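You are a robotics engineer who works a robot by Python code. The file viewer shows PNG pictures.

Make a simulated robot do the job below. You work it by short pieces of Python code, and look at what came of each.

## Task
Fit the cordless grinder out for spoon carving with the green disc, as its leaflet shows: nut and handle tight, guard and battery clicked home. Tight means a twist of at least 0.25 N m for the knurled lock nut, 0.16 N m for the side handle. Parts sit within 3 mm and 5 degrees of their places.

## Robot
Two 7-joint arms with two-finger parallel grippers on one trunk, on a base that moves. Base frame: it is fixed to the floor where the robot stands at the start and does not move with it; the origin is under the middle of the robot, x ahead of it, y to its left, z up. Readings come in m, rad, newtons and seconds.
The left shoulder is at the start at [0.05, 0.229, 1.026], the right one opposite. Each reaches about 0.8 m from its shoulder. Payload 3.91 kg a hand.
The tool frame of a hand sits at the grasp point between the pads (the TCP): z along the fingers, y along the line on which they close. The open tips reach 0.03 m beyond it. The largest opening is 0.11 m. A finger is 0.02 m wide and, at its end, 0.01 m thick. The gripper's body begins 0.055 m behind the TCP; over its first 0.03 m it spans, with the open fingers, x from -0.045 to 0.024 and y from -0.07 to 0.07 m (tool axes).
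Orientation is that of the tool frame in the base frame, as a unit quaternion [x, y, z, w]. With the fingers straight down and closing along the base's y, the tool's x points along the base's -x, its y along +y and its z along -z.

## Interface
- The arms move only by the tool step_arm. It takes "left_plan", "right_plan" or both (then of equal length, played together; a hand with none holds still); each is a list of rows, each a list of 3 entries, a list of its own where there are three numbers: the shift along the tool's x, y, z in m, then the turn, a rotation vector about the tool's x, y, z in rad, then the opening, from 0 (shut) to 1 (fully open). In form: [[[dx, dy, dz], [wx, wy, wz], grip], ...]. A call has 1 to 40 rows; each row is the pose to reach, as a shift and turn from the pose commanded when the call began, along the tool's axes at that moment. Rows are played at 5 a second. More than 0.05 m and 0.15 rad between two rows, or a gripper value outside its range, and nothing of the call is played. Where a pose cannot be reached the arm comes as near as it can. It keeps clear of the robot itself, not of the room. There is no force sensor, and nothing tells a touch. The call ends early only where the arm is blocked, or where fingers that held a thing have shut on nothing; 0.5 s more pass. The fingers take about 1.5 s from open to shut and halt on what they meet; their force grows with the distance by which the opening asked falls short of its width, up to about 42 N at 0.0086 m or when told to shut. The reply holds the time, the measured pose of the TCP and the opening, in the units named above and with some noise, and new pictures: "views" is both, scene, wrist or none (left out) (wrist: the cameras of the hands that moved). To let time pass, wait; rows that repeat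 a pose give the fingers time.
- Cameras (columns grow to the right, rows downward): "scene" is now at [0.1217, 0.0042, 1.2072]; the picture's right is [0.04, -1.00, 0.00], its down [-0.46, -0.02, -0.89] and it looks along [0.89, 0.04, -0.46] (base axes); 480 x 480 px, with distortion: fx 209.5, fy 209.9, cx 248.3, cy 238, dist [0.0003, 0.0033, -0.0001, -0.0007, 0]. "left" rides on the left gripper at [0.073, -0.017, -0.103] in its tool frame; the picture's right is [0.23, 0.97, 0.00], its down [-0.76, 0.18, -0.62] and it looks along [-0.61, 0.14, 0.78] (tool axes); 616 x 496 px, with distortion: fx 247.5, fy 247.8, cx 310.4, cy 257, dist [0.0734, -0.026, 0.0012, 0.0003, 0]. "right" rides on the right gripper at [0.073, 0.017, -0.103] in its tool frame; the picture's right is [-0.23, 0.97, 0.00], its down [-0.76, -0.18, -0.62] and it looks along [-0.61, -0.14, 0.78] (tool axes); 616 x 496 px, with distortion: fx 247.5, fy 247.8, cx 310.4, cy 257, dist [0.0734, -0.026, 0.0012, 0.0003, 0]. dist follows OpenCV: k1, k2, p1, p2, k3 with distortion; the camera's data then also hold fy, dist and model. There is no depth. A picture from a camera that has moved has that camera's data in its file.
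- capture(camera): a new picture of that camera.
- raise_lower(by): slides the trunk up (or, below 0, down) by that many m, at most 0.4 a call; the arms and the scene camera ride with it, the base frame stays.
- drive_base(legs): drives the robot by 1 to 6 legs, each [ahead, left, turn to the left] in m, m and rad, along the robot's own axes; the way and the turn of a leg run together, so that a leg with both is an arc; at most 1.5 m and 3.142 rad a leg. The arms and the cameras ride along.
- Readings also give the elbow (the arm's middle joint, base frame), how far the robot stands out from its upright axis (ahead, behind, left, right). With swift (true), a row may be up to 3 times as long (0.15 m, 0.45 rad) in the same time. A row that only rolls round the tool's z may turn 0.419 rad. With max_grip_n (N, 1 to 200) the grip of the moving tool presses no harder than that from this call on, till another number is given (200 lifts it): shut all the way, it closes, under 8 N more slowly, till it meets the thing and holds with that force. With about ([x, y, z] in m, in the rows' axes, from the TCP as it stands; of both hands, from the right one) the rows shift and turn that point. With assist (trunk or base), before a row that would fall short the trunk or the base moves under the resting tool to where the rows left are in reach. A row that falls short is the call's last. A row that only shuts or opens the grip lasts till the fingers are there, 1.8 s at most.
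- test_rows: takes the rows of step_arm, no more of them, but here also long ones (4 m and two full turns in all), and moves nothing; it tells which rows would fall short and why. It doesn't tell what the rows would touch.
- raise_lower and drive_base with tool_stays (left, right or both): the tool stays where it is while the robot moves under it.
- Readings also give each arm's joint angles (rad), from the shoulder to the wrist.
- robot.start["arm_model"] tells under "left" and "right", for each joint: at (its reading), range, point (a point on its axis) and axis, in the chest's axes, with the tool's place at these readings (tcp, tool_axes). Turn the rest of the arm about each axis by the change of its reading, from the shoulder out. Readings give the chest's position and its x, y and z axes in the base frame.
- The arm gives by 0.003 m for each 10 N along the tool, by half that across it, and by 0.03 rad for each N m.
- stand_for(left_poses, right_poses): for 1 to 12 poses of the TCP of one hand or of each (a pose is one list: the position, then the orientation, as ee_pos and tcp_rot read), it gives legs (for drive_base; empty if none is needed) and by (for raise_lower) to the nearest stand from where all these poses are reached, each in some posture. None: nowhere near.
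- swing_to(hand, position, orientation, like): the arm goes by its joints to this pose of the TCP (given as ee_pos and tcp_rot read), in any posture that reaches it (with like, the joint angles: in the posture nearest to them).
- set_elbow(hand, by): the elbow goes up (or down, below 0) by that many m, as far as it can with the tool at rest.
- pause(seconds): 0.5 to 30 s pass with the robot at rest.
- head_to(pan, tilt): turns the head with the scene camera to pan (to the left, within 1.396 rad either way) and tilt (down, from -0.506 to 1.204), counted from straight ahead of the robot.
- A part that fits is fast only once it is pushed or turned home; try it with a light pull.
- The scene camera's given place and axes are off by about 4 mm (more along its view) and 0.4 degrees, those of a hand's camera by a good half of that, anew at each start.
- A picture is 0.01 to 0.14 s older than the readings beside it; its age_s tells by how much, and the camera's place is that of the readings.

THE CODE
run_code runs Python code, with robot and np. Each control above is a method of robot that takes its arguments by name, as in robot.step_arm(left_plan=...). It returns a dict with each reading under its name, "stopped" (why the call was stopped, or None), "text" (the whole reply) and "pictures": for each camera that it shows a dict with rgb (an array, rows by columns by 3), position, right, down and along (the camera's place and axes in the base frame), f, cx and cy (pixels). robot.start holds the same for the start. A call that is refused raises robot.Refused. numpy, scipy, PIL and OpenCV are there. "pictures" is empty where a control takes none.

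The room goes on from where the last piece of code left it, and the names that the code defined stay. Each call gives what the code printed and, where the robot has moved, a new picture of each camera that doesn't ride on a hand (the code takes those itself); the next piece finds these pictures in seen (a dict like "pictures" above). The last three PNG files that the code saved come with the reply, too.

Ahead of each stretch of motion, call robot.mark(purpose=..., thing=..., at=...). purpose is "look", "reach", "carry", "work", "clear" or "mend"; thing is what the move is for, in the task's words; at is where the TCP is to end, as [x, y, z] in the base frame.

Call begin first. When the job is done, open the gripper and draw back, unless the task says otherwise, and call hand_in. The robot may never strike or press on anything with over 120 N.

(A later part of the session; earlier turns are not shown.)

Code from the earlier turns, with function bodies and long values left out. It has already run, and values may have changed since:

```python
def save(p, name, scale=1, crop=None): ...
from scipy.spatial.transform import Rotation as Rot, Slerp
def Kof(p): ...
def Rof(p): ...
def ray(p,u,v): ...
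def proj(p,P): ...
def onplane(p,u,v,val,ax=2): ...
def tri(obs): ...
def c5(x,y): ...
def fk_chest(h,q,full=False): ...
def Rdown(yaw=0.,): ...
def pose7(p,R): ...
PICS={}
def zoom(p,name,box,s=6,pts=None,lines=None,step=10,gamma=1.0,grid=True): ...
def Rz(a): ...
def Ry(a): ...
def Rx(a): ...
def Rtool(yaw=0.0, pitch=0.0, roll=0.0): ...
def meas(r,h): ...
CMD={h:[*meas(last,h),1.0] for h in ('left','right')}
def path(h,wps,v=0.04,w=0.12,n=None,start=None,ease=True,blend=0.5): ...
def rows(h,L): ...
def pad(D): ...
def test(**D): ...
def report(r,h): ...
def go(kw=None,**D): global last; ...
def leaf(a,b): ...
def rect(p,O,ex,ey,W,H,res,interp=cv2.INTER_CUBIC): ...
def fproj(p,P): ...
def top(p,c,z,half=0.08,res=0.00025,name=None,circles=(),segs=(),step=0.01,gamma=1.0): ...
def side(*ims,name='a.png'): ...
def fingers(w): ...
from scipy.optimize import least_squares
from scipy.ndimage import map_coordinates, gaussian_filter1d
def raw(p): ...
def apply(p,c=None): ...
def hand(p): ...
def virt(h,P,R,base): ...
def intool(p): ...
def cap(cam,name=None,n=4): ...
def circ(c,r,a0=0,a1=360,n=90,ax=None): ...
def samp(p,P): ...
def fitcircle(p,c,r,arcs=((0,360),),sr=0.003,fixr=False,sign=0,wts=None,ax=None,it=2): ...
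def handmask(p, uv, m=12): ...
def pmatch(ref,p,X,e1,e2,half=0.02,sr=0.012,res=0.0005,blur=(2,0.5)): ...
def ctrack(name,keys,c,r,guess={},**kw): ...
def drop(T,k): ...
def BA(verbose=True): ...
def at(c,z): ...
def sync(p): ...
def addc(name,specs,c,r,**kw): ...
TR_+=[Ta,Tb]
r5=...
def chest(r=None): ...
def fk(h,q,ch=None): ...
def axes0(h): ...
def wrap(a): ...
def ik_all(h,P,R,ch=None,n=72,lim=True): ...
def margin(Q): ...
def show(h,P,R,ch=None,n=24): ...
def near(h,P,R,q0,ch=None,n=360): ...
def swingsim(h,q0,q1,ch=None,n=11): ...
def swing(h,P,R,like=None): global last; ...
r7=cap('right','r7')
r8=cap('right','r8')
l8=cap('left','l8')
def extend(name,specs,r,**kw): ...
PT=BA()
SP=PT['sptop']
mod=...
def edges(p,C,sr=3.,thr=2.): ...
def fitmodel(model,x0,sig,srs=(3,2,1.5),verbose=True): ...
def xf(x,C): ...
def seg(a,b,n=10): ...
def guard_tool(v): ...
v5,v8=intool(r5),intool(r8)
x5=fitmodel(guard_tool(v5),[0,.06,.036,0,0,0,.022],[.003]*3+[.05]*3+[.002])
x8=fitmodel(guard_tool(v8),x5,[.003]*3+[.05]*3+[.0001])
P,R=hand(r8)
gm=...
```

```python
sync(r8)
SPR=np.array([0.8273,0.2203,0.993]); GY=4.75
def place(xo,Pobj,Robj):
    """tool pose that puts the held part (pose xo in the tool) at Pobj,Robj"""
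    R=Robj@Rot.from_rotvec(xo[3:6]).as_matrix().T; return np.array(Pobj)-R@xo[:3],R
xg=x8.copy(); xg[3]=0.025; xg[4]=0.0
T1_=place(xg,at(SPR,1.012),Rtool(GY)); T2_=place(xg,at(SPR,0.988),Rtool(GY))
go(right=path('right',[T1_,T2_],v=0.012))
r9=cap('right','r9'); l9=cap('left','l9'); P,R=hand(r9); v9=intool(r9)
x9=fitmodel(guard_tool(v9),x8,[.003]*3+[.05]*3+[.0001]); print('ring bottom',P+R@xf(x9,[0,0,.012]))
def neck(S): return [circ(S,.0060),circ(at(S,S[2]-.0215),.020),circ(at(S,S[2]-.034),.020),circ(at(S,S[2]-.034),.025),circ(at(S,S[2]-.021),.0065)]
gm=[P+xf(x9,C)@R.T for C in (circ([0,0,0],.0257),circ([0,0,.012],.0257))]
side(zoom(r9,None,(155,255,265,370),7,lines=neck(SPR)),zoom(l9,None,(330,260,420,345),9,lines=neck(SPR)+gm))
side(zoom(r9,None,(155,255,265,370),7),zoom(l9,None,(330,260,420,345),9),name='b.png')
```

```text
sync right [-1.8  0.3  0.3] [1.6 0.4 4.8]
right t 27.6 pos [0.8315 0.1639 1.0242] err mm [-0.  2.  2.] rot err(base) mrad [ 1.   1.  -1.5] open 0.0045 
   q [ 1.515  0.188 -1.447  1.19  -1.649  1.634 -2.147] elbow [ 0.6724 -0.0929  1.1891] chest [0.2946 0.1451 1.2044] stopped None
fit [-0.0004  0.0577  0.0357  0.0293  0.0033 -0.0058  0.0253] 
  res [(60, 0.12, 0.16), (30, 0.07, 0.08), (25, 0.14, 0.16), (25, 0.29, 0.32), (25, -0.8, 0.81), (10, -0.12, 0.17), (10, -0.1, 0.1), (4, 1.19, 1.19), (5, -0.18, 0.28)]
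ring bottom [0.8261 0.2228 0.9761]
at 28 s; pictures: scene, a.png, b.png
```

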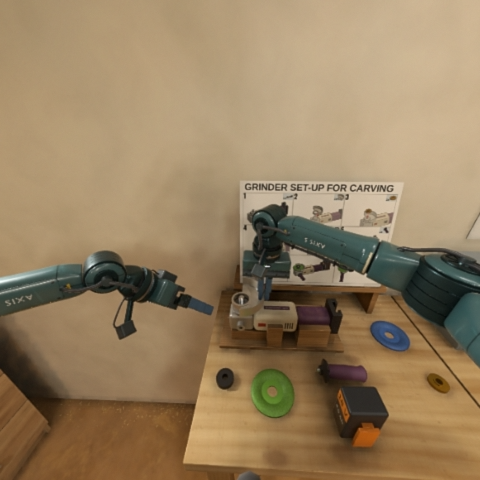

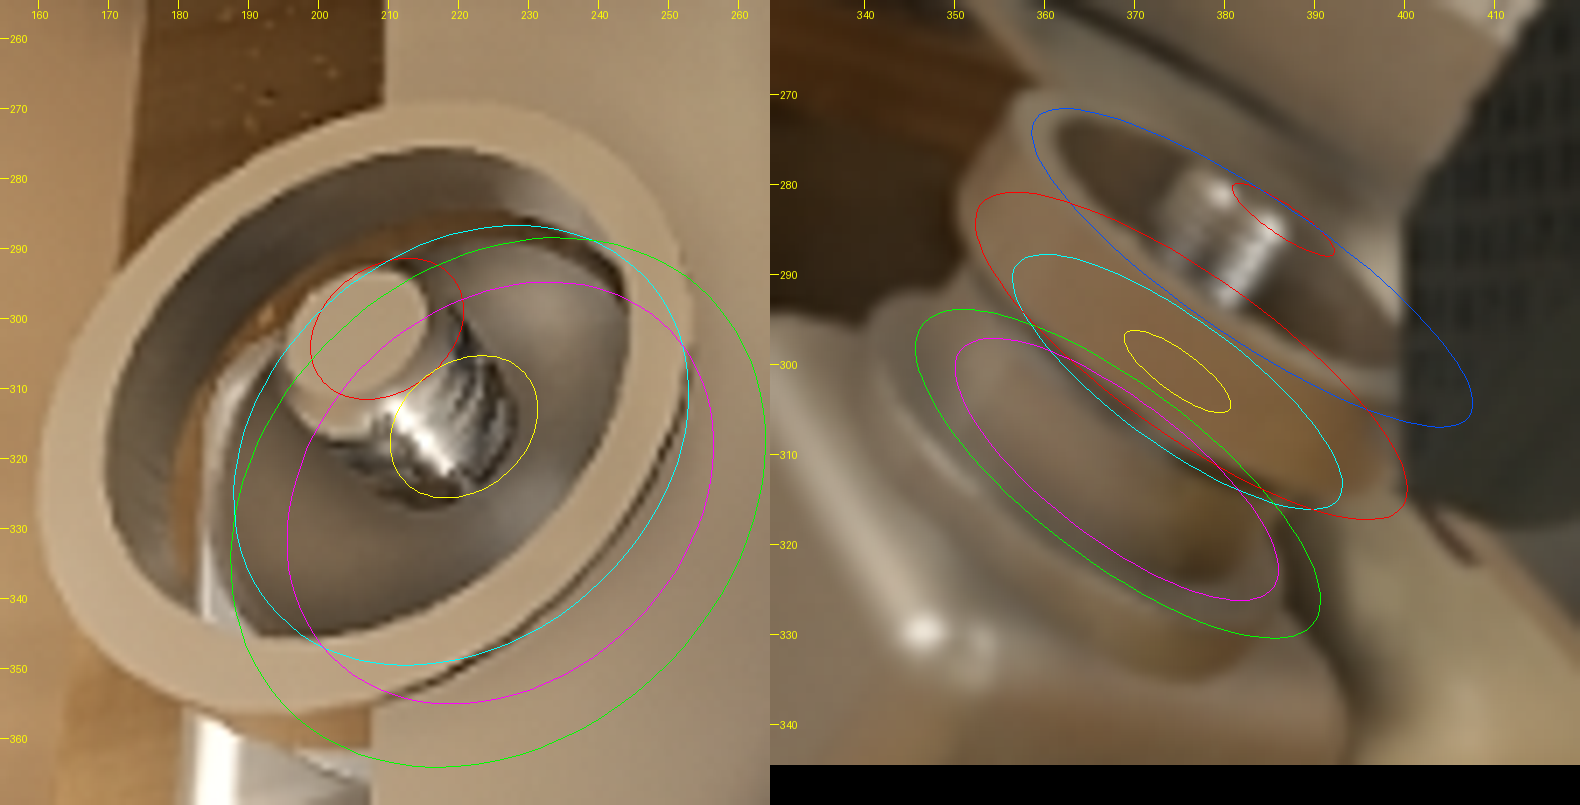

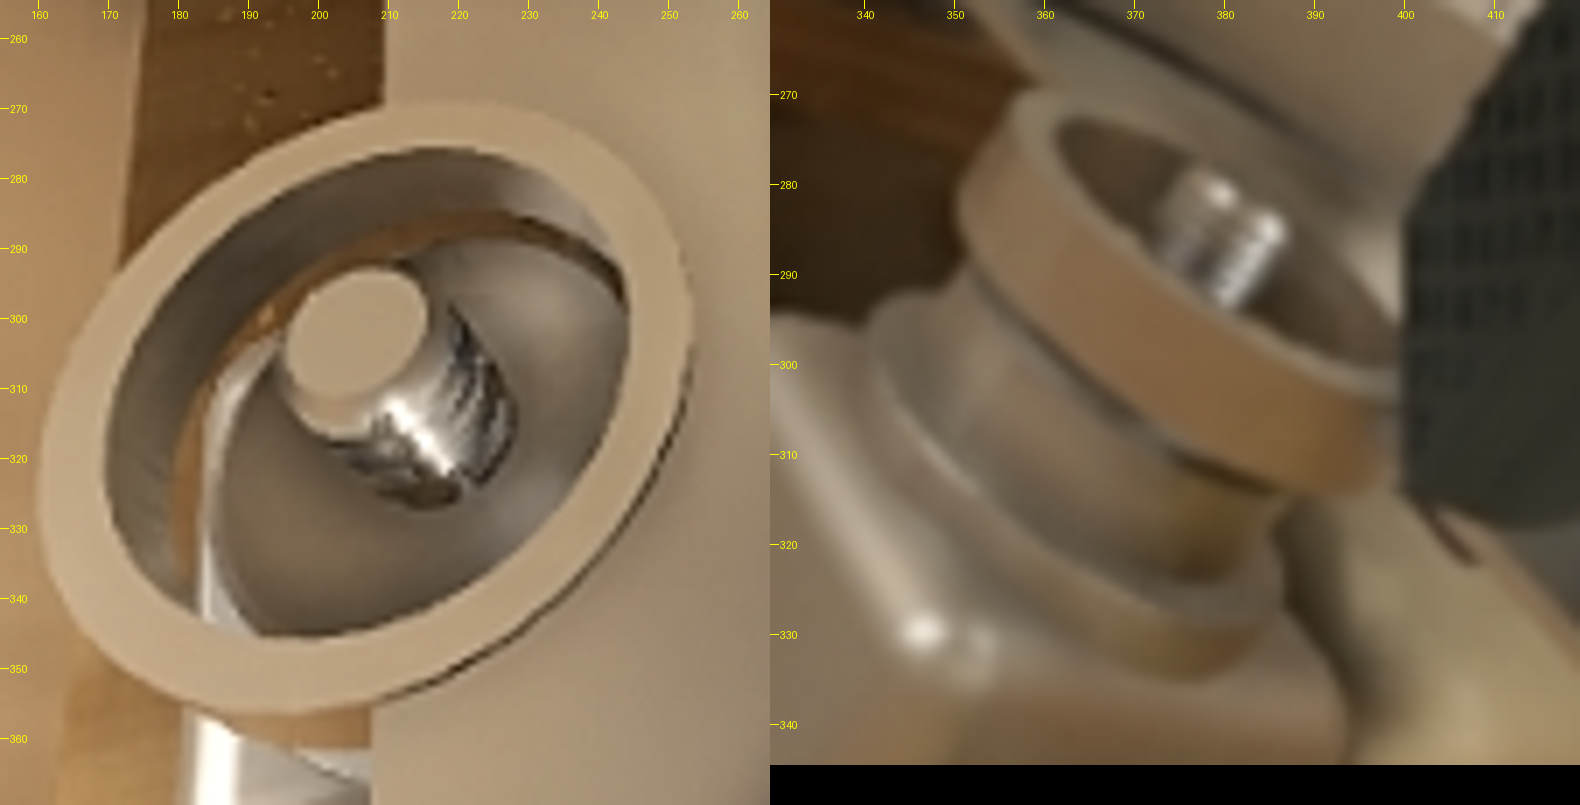

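```python
print(onplane(r9,205.5,302,.992))
P0,R0,_=CMD['right']
robot.mark(purpose="work", thing="guard", at=(P0+[0.0007,0.0003,-0.020]).tolist())
go(right=path('right',[(P0+[0.0007,0.0003,-0.003],R0),(P0+[0.0007,0.0003,-0.020],R0)],v=0.004))
r10=cap('right','r10'); l10=cap('left','l10'); P,R=hand(r10); v10=intool(r10)
x10=fitmodel(guard_tool(v10),x9,[.003]*3+[.05]*3+[.0001],srs=(6,4,2,1.5)); print('hand',P,'ring bottom',P+R@xf(x10,[0,0,.012]))
side(zoom(r10,None,(155,255,265,370),7),zoom(l10,None,(330,260,420,345),9),name='b.png')
```

```text
[0.8278 0.2231 0.992 ]
right t 29.5 pos [0.8319 0.1639 1.0048] err mm [-0.3  1.7  2.6] rot err(base) mrad [ 7.1 -0.8  2.5] open 0.0045 
   q [ 1.485  0.192 -1.461  1.189 -1.667  1.6   -2.152] elbow [ 0.6712 -0.0965  1.1806] chest [0.2942 0.145  1.2045] stopped None
fit [-0.0003  0.0578  0.0354  0.0203  0.0073 -0.0072  0.0252] 
  res [(58, 0.2, 0.3), (30, 0.09, 0.09), (19, -0.41, 0.71), (25, 0.49, 0.49), (25, -0.71, 0.71), (10, -0.11, 0.11), (10, -0.01, 0.11), (4, 0.89, 0.89), (5, -0.2, 0.2)]
hand [0.8313 0.163  1.0043] ring bottom [0.827  0.2217 0.9586]
at 29 s; pictures: scene, b.png
```

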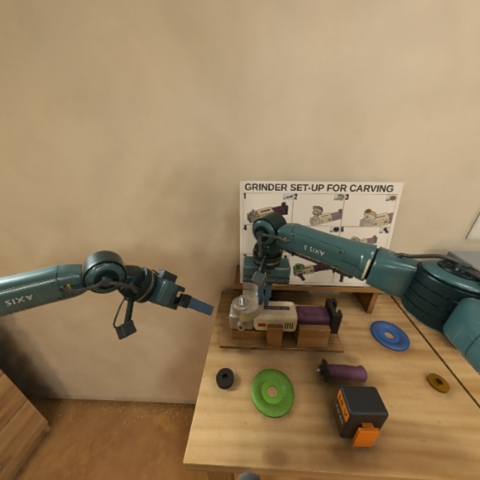

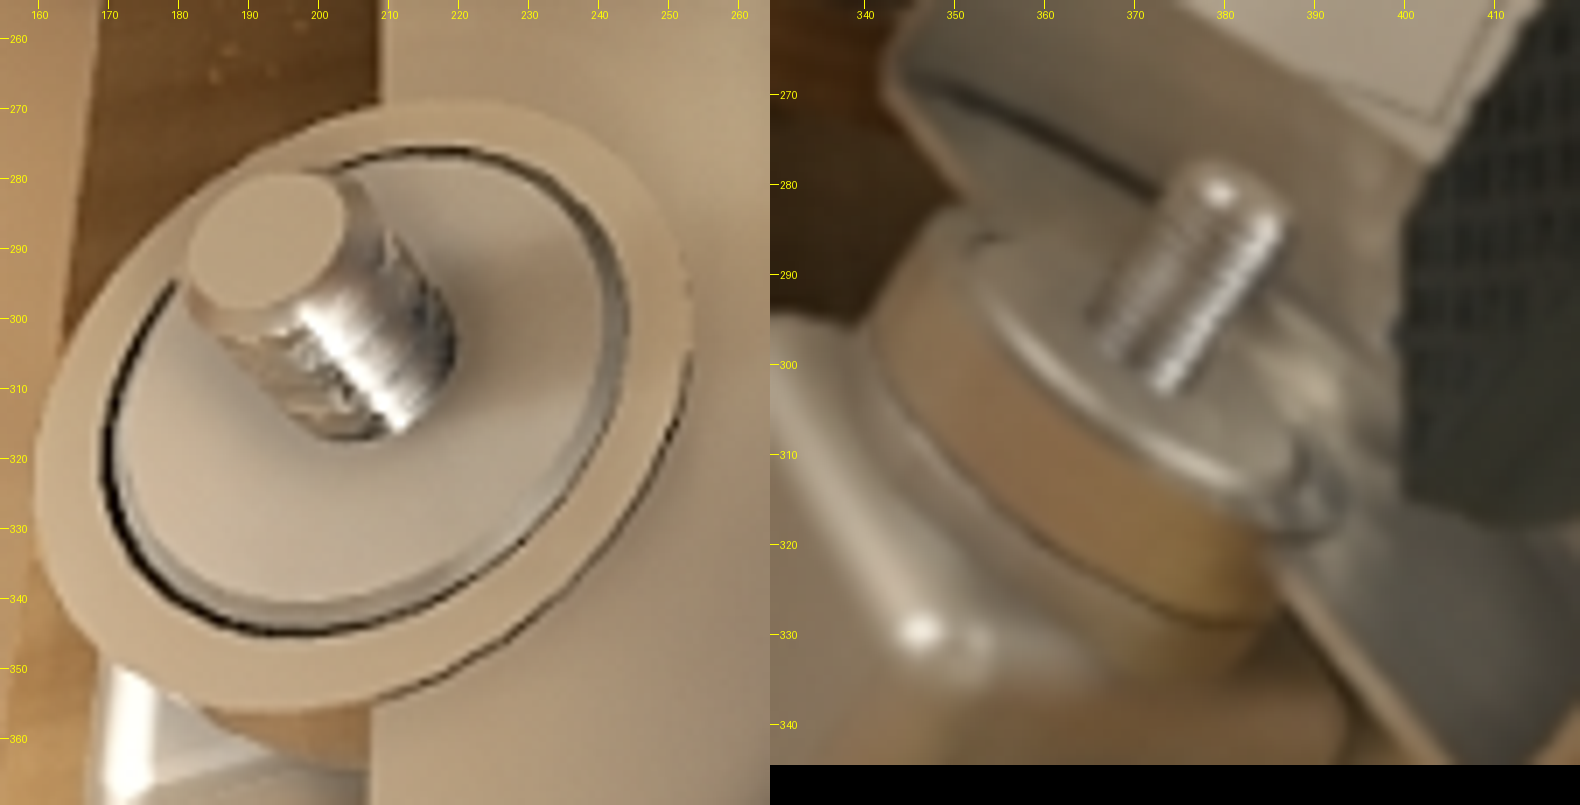

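```python
P0,R0,_=CMD['right']
go(right=path('right',[(P0+[0,0,-0.0045],R0)],n=3))
r11=cap('right','r11'); l11=cap('left','l11'); P,R=hand(r11)
x11=fitmodel(guard_tool(intool(r11)),x10,[.003]*3+[.05]*3+[.0001],srs=(6,4,2,1.5)); print('hand',P,'ring bottom',P+R@xf(x11,[0,0,.012]))
go(right=path('right',[(P0+[0,0,0.0045],R0)],n=3))
r12=cap('right','r12'); l12=cap('left','l12'); P,R=hand(r12)
x12=fitmodel(guard_tool(intool(r12)),x9,[.003]*3+[.05]*3+[.0001],srs=(6,4,2,1.5)); print('hand',P,'ring bottom',P+R@xf(x12,[0,0,.012]))
side(zoom(r11,None,(155,255,265,370),7),zoom(l11,None,(330,260,420,345),9),name='a.png')
side(zoom(r12,None,(155,255,265,370),7),zoom(l12,None,(330,260,420,345),9),name='b.png')
```

```text
right t 30.2 pos [0.8321 0.1638 1.0043] err mm [-0.1  1.6  6.6] rot err(base) mrad [ 1.1 -1.  -1.5] open 0.0045 
   q [ 1.485  0.188 -1.463  1.182 -1.669  1.599 -2.155] elbow [ 0.6685 -0.0945  1.181 ] chest [0.2923 0.1455 1.2041] stopped None
fit [-0.0005  0.0577  0.0357  0.0254  0.0033 -0.0064  0.0251] 
  res [(59, 0.25, 0.48), (30, 0.19, 0.19), (23, -0.4, 0.61), (25, 0.37, 0.38), (25, -0.8, 0.8), (10, -0.28, 0.28), (10, -0.0, 0.1), (4, 0.69, 0.69), (5, -0.09, 0.09)]
hand [0.8326 0.1626 1.0025] ring bottom [0.8284 0.2212 0.9565]
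right t 31.0 pos [0.8322 0.1639 1.0043] err mm [-0.   1.7 -2.4] rot err(base) mrad [ 3.1 -0.9 -1.5] open 0.0045 
   q [ 1.487  0.19  -1.464  1.189 -1.669  1.602 -2.15 ] elbow [ 0.6685 -0.0945  1.181 ] chest [0.2942 0.1458 1.2044] stopped None
fit [-0.0004  0.0577  0.0355  0.0243  0.0059 -0.0072  0.0251] 
  res [(56, 0.22, 0.45), (30, 0.22, 0.22), (22, -0.29, 0.44), (25, 0.35, 0.46), (25, -0.73, 0.75), (10, -0.32, 0.32), (10, 0.03, 0.08), (4, 0.78, 0.78), (5, -0.17, 0.17)]
hand [0.8321 0.1647 1.0038] ring bottom [0.8277 0.2232 0.958 ]
at 31 s; pictures: scene, a.png, b.png
```

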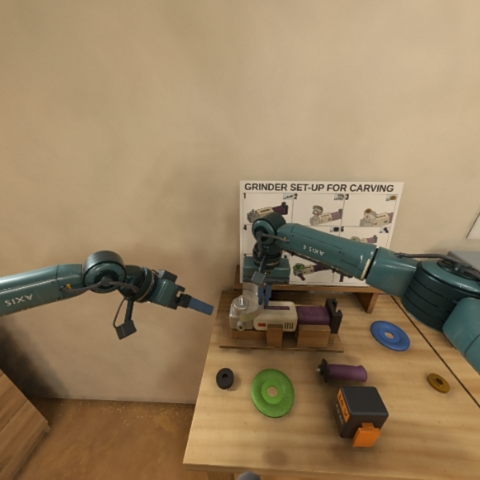

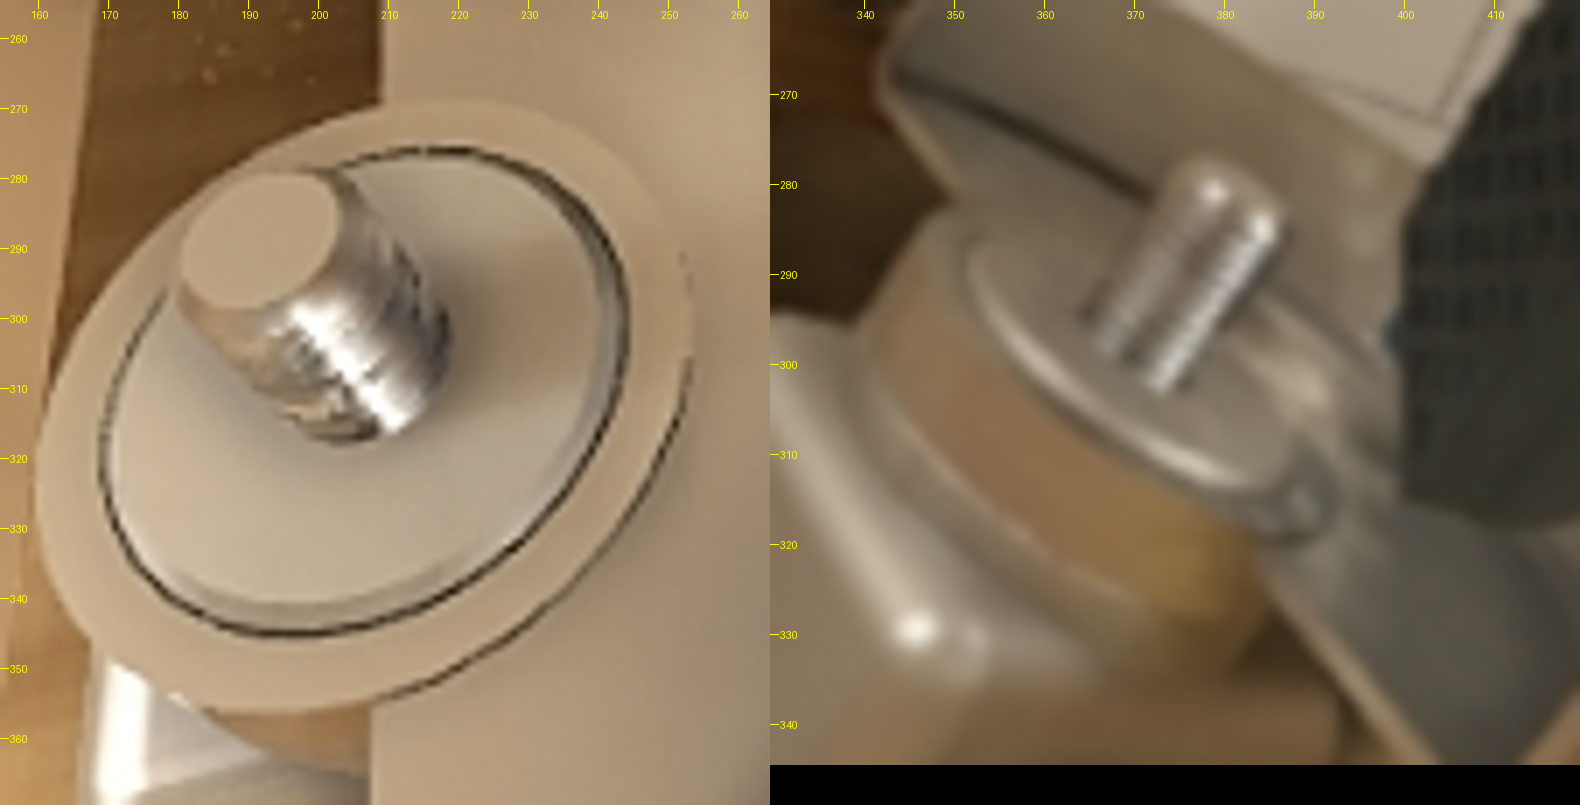

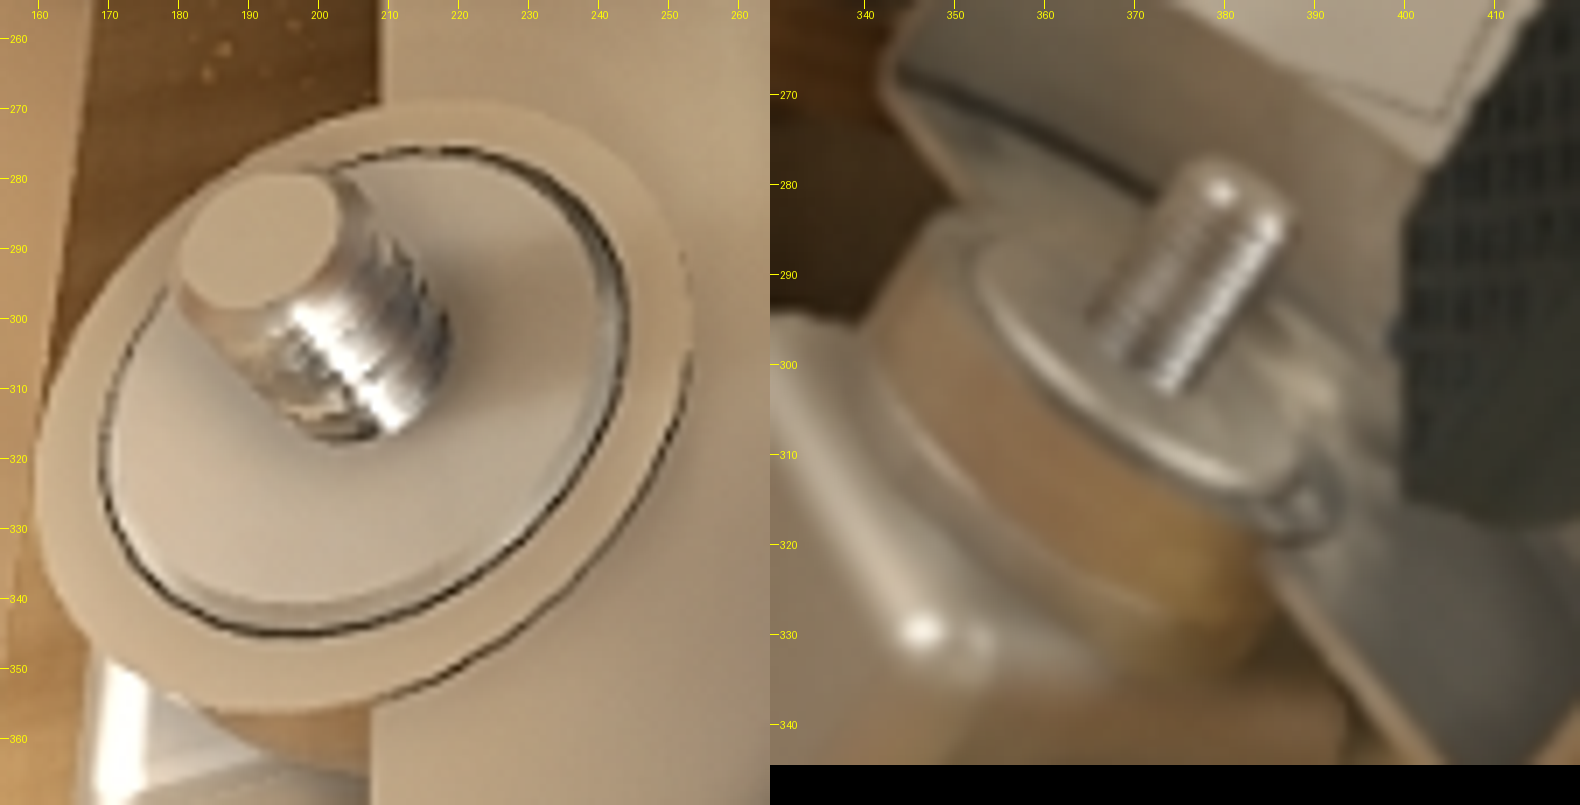

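```python
print([np.round(PICS[k]['sd']*1000,2) for k in ('r8','r9','r10','r11','r12','l12')])
SP=np.array([0.8277,0.2222,0.992])
CMD['right'][0]=CMD['right'][0]+[-0.0002,0.0013,0.0008]   # mean offset of the readings from my own count
P0,R0,_=CMD['right']
FL=np.array([0.7496,-0.2602,0.8815]); Rf=Rtool(-10)
L1=[(P0+[0,0,-0.003],R0,0.2)]+path('right',[(P0+[0,0,0.045],R0,0.22)],start=(P0,R0,0.2),n=2)
L2=path('right',[(P0+[-0.01,-0.02,0.07],R0,0.3),(np.array([0.765,-0.17,1.03]),Rf,0.55),(at(FL,0.945),Rf,0.55),(at(FL,0.905),Rf,0.55)],start=L1[-1],v=0.042,blend=1.0)
t=test(right=L1+L2)
if 'every row' in t['text']:
    robot.mark(purpose="clear", thing="guard", at=L1[-1][0].tolist())
    go(right=L1)
    r13=cap('right','r13'); l13=cap('left','l13')
    robot.mark(purpose="reach", thing="flange", at=FL.tolist())
    go(right=L2)
    r14=cap('right','r14'); l14=cap('left','l14')
    print(hand(r14)[0],fitcircle(r14,PT['flhole'],.007,sr=.002,sign=1))
    zoom(r14,'a.png',(0,170,616,496),2.5,step=20); zoom(r13,'b.png',(0,170,616,496),2.5,step=20)
```

```text
[array([0., 0., 0.]), array([0., 0., 0.]), array([0., 0., 0.]), array([0., 0., 0.]), array([0., 0., 0.]), array([0., 0., 0.])]
TEST 18 every row is in reach
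right t 32.2 pos [0.8335 0.1638 1.054 ] err mm [1.5 0.3 1.5] rot err(base) mrad [ 2.8  7.1 -1.4] open 0.0244 
   q [ 1.564  0.175 -1.424  1.159 -1.614  1.681 -2.161] elbow [ 0.6713 -0.0902  1.203 ] chest [0.294  0.146  1.2046] stopped None
right t 35.5 pos [ 0.7498 -0.2578  0.9035] err mm [ 0.2  2.4 -1.5] rot err(base) mrad [ 5.8 -2.5  4.3] open 0.0601 
   q [ 1.199  1.302 -1.478  1.653 -1.688  1.311 -2.532] elbow [ 0.4786 -0.3676  1.171 ] chest [0.293  0.1465 1.207 ] stopped None
[ 0.7478 -0.2583  0.9014] (array([ 0.7475, -0.2605,  0.8603]), np.float64(0.007207721539969386), np.float64(0.05), 90)
at 35 s; pictures: scene, a.png, b.png
```

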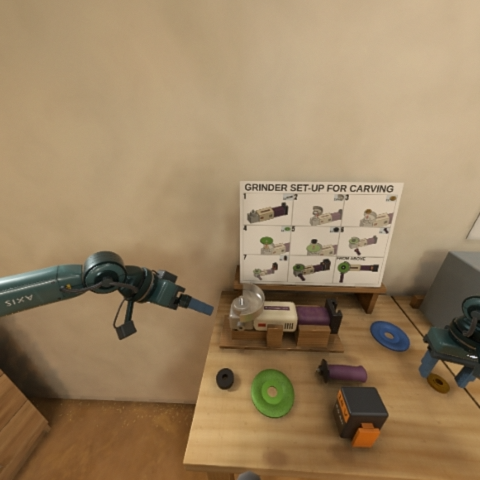

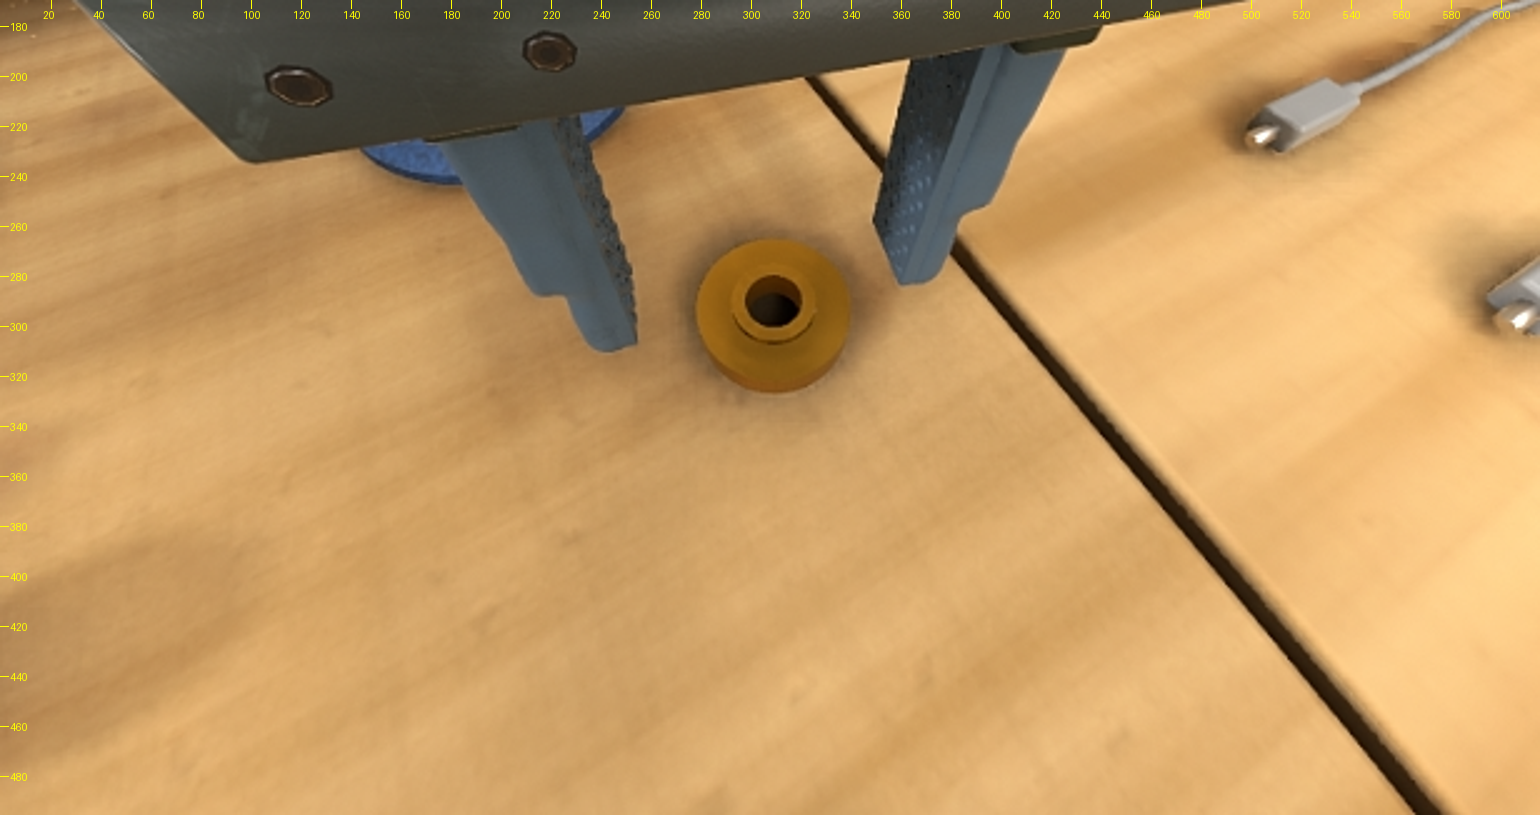

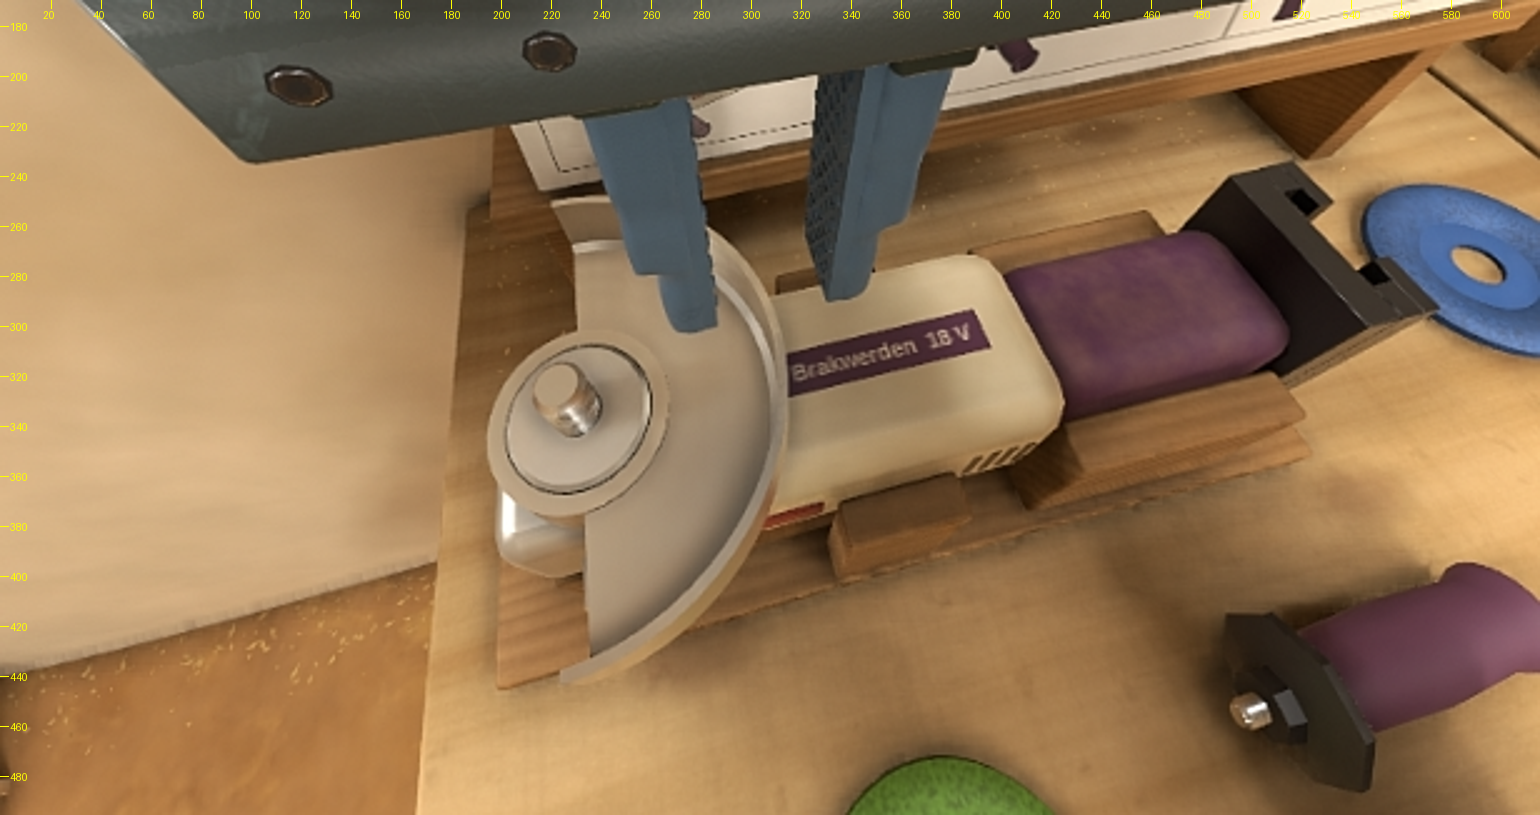

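```python
fc=np.array([0.7496,-0.2602,0.858])
for k,arcs in (('r1',((200,360),)),('r7',((200,400),)),('r4',((230,400),)),('r14',((-100,90),)),('r3',((200,290),(10,50)))):
    print(k,fitcircle(PICS[k],fc,.020,arcs=arcs,sr=.003,sign=1,wts=[0,0,1]))
def flange_tool(v,arcs=((90,270),)):
    def m(x):
        return [(v,xf(x,C)) for C in [circ([0,0,0],.020,a,b,25) for a,b in arcs]+[circ([0,0,x[6]],.020,-55,55,20),circ([0,0,-x[7]],x[8],n=30)]]
    return m
v=intool(r14)
xf14=fitmodel(flange_tool(v),[0,-.002,.043,0,0,0,.008,.0025,.007],[.004]*3+[.003]*3+[.002]*3)
zoom(v,'a.png',(265,255,355,335),10,lines=[c for _,c in flange_tool(v)(xf14)])
```

```text
r1 (array([ 0.7501, -0.259 ,  0.858 ]), np.float64(0.020808422284992564), np.float64(0.2), 40)
r7 (array([ 0.7501, -0.2608,  0.858 ]), np.float64(0.019821296899829373), np.float64(0.12), 50)
r4 (array([ 0.7494, -0.2602,  0.858 ]), np.float64(0.019805833942076804), np.float64(0.07), 43)
r14 (array([ 0.7482, -0.2601,  0.858 ]), np.float64(0.019872187074094393), np.float64(0.16), 48)
r3 (array([ 0.7495, -0.259 ,  0.858 ]), np.float64(0.02000406260343593), np.float64(0.14), 31)
fit [-0.0008 -0.0027  0.045   0.0003  0.0001  0.      0.0076  0.0024  0.0073] 
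  res [(25, 0.01, 0.01), (20, -0.0, 0.05), (30, 0.0, 0.1)]
at 35 s; pictures: a.png
```

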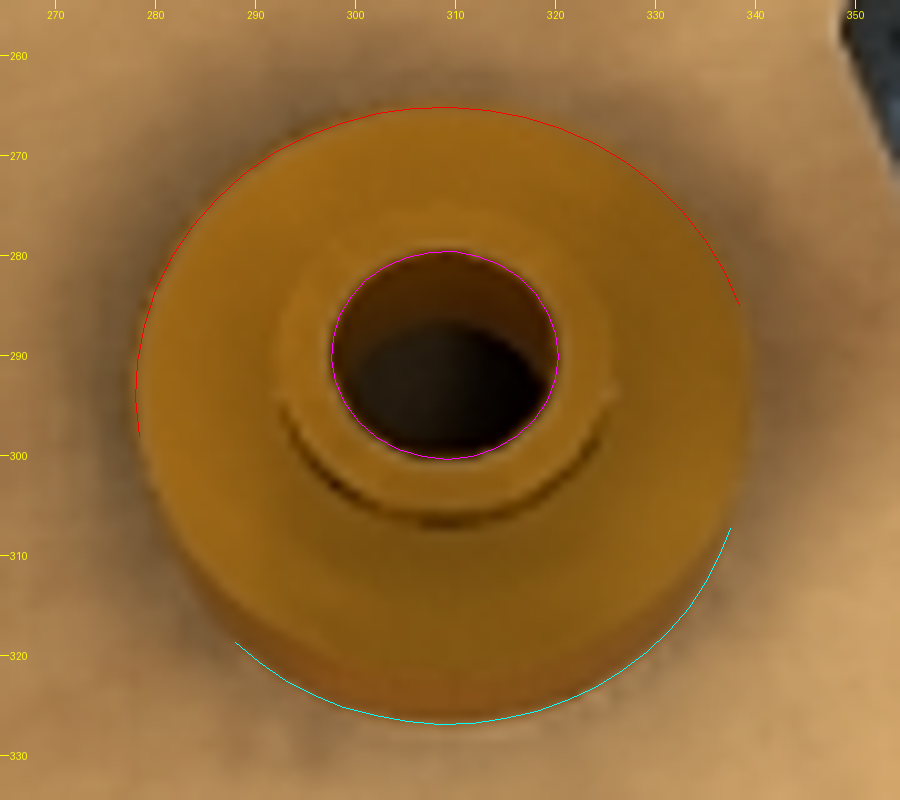

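```python
P0,R0,_=CMD['right']; Pg=P0+R0@np.array([-0.0006,-0.0027,0.0218])
L=path('right',[(Pg,R0,0.46)],n=3)+[(Pg,R0,0.0)]
go(dict(max_grip_n=15),right=L)
r15=cap('right','r15'); v=intool(r15); print(hand(r15)[0])
xf15=fitmodel(flange_tool(v,((125,235),)),[0,0,.023,0,0,0,.0076,.0024,.0073],[.004]*3+[.003]*3+[.0001]*3)
zoom(v,'a.png',(240,220,380,335),8,lines=[c for _,c in flange_tool(v)(xf15)])
```

```text
right t 37.7 pos [ 0.7474 -0.2628  0.8835] err mm [-2.3  0.2  0.3] rot err(base) mrad [4.3 3.6 4.3] open 0.0388 
   q [ 1.164  1.29  -1.491  1.623 -1.696  1.267 -2.546] elbow [ 0.4778 -0.3671  1.1649] chest [0.2929 0.1464 1.207 ] stopped None
[ 0.7471 -0.2629  0.8827]
fit [-0.0018 -0.0001  0.0258  0.0008 -0.0005 -0.      0.0076  0.0024  0.0073] 
  res [(25, -0.0, 0.09), (20, -0.02, 0.07), (30, -0.02, 0.04)]
at 38 s; pictures: scene, a.png
```

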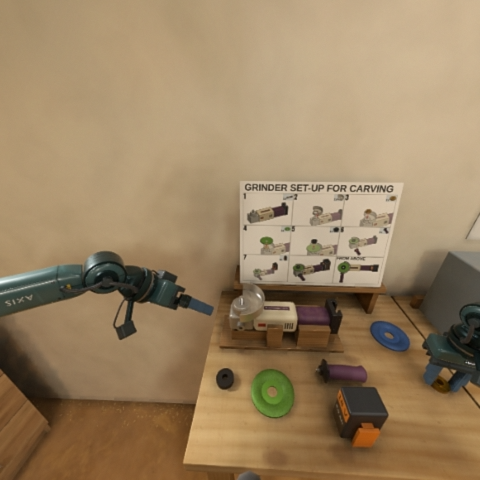

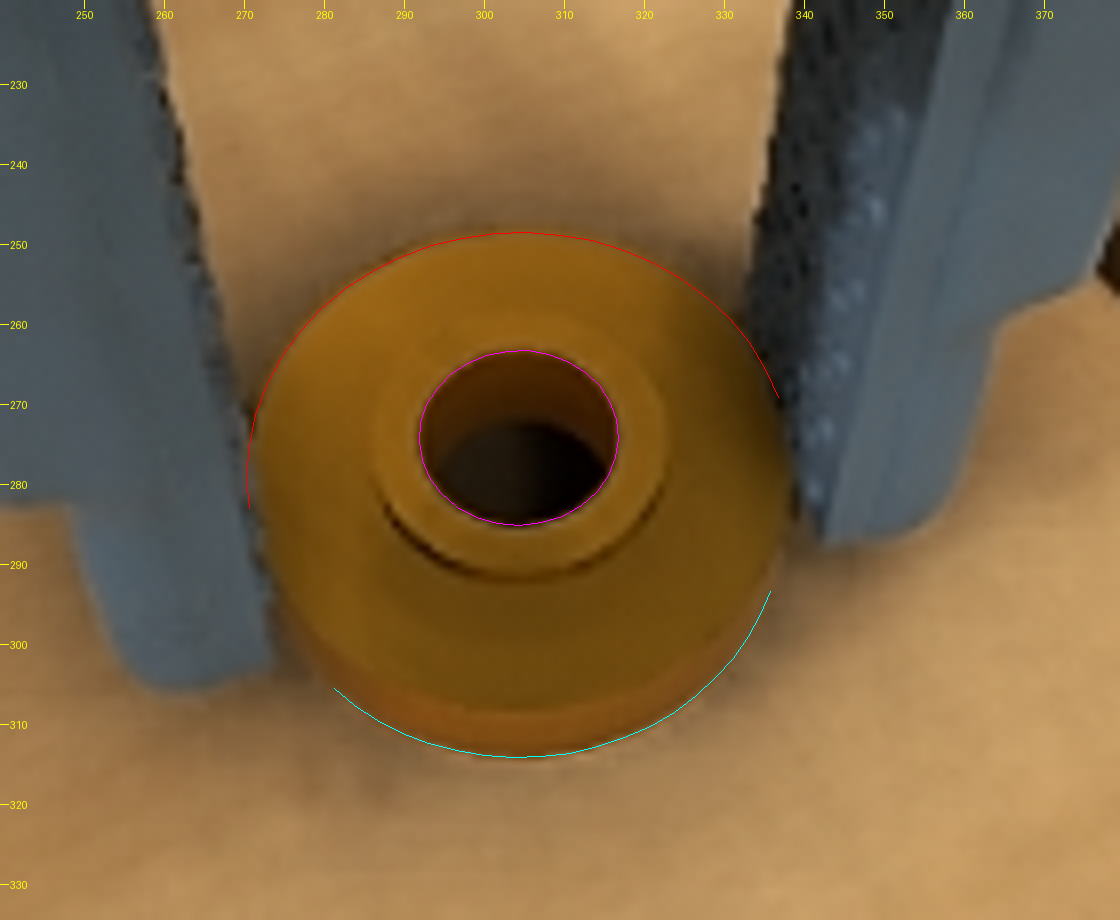

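```python
P0,R0,_=CMD['right']
Ph=at(SP,0.997)-R0@np.array([-0.0014,0,0.033])
L=path('right',[(at(P0,0.96),R0),(np.array([0.77,-0.17,1.045]),R0),(at(Ph,1.075)+[-0.003,-0.025,0],R0),(at(Ph,1.055),R0),(Ph,R0)],v=0.04,blend=0.6)
t=test(right=L)
if 'every row' in t['text']:
    robot.mark(purpose="carry", thing="flange", at=at(Ph,1.004).tolist())
    go(right=L)
    r16=cap('right','r16'); l16=cap('left','l16'); v=intool(r16); P,R=hand(r16); print(P)
    xf16=fitmodel(flange_tool(v,((125,235),)),xf15,[.004]*3+[.05]*3+[.0001]*3)
    gm=[P+xf(xf16,C)@R.T for C in (circ([0,0,0],.02),circ([0,0,.0076],.02))]
    side(zoom(r16,None,(255,235,355,345),7,lines=neck(SP)[:1]+[circ(at(SP,.97),.0257)]),zoom(l16,None,(335,240,425,330),9,lines=neck(SP)[:2]+gm))
    side(zoom(r16,None,(255,235,355,345),7),zoom(l16,None,(335,240,425,330),9),name='b.png')
```

```text
TEST 18 every row is in reach
right t 41.7 pos [0.8258 0.2227 1.0292] err mm [-0.5  0.3 -0.8] rot err(base) mrad [2.3 3.8 4.3] open 0.0388 
   q [ 1.55  -0.007 -1.468  1.    -1.641  1.644 -1.89 ] elbow [ 0.6668 -0.0328  1.2002] chest [0.2929 0.1458 1.2036] stopped None
[0.8251 0.2222 1.03  ]
fit [-0.0018 -0.0001  0.0257  0.0082 -0.0077  0.0007  0.0076  0.0024  0.0072] 
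  res [(25, -0.0, 0.09), (20, 0.0, 0.1), (30, -0.01, 0.09)]
at 42 s; pictures: scene, a.png, b.png
```

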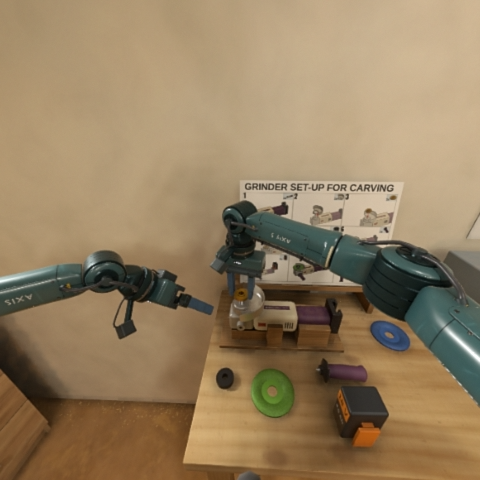

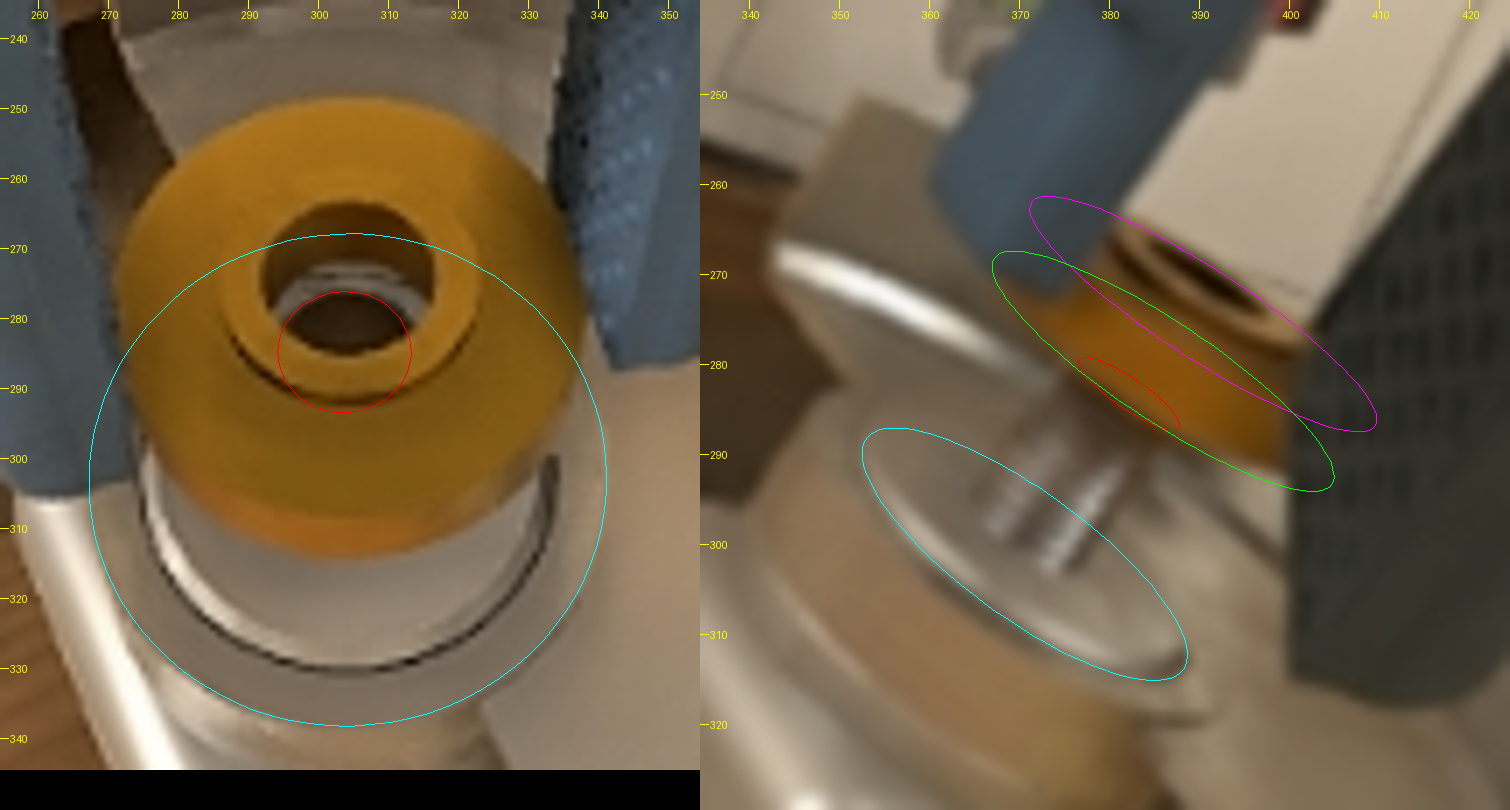

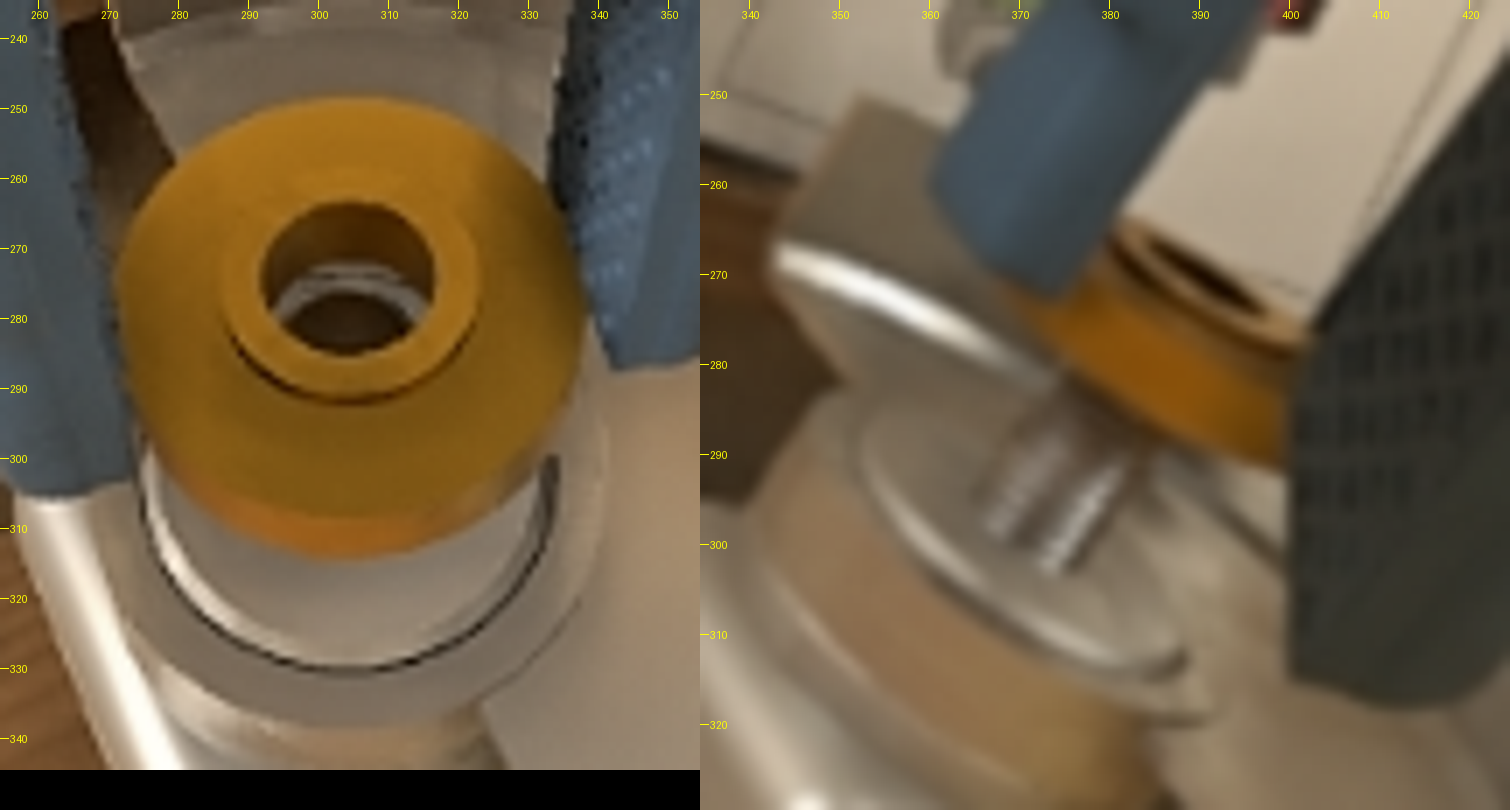

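```python
P0,R0,_=CMD['right']
go(right=path('right',[(P0+[0.0008,0,-0.003],R0),(P0+[0.0008,0,-0.0275],R0)],v=0.005))
r17=cap('right','r17'); l17=cap('left','l17'); v=intool(r17); P,R=hand(r17); print(P)
xf17=fitmodel(flange_tool(v,((125,235),)),xf15,[.004]*3+[.05]*3+[.0001]*3)
side(zoom(r17,None,(255,235,355,345),7),zoom(l17,None,(325,255,415,345),9),name='b.png')
```

```text
right t 44.2 pos [0.8279 0.2226 1.0054] err mm [0.8 0.2 2.9] rot err(base) mrad [ 6.  -0.5  2.3] open 0.0386 
   q [ 1.51  -0.009 -1.491  0.993 -1.663  1.6   -1.895] elbow [ 0.6685 -0.0331  1.1857] chest [0.2925 0.1456 1.2036] stopped None
[0.8277 0.2218 1.0038]
fit [-0.0014 -0.0001  0.0254  0.0001 -0.0041 -0.0006  0.0076  0.0024  0.0073] 
  res [(25, -0.01, 0.08), (20, -0.03, 0.07), (30, 0.06, 0.37)]
at 44 s; pictures: scene, b.png
```

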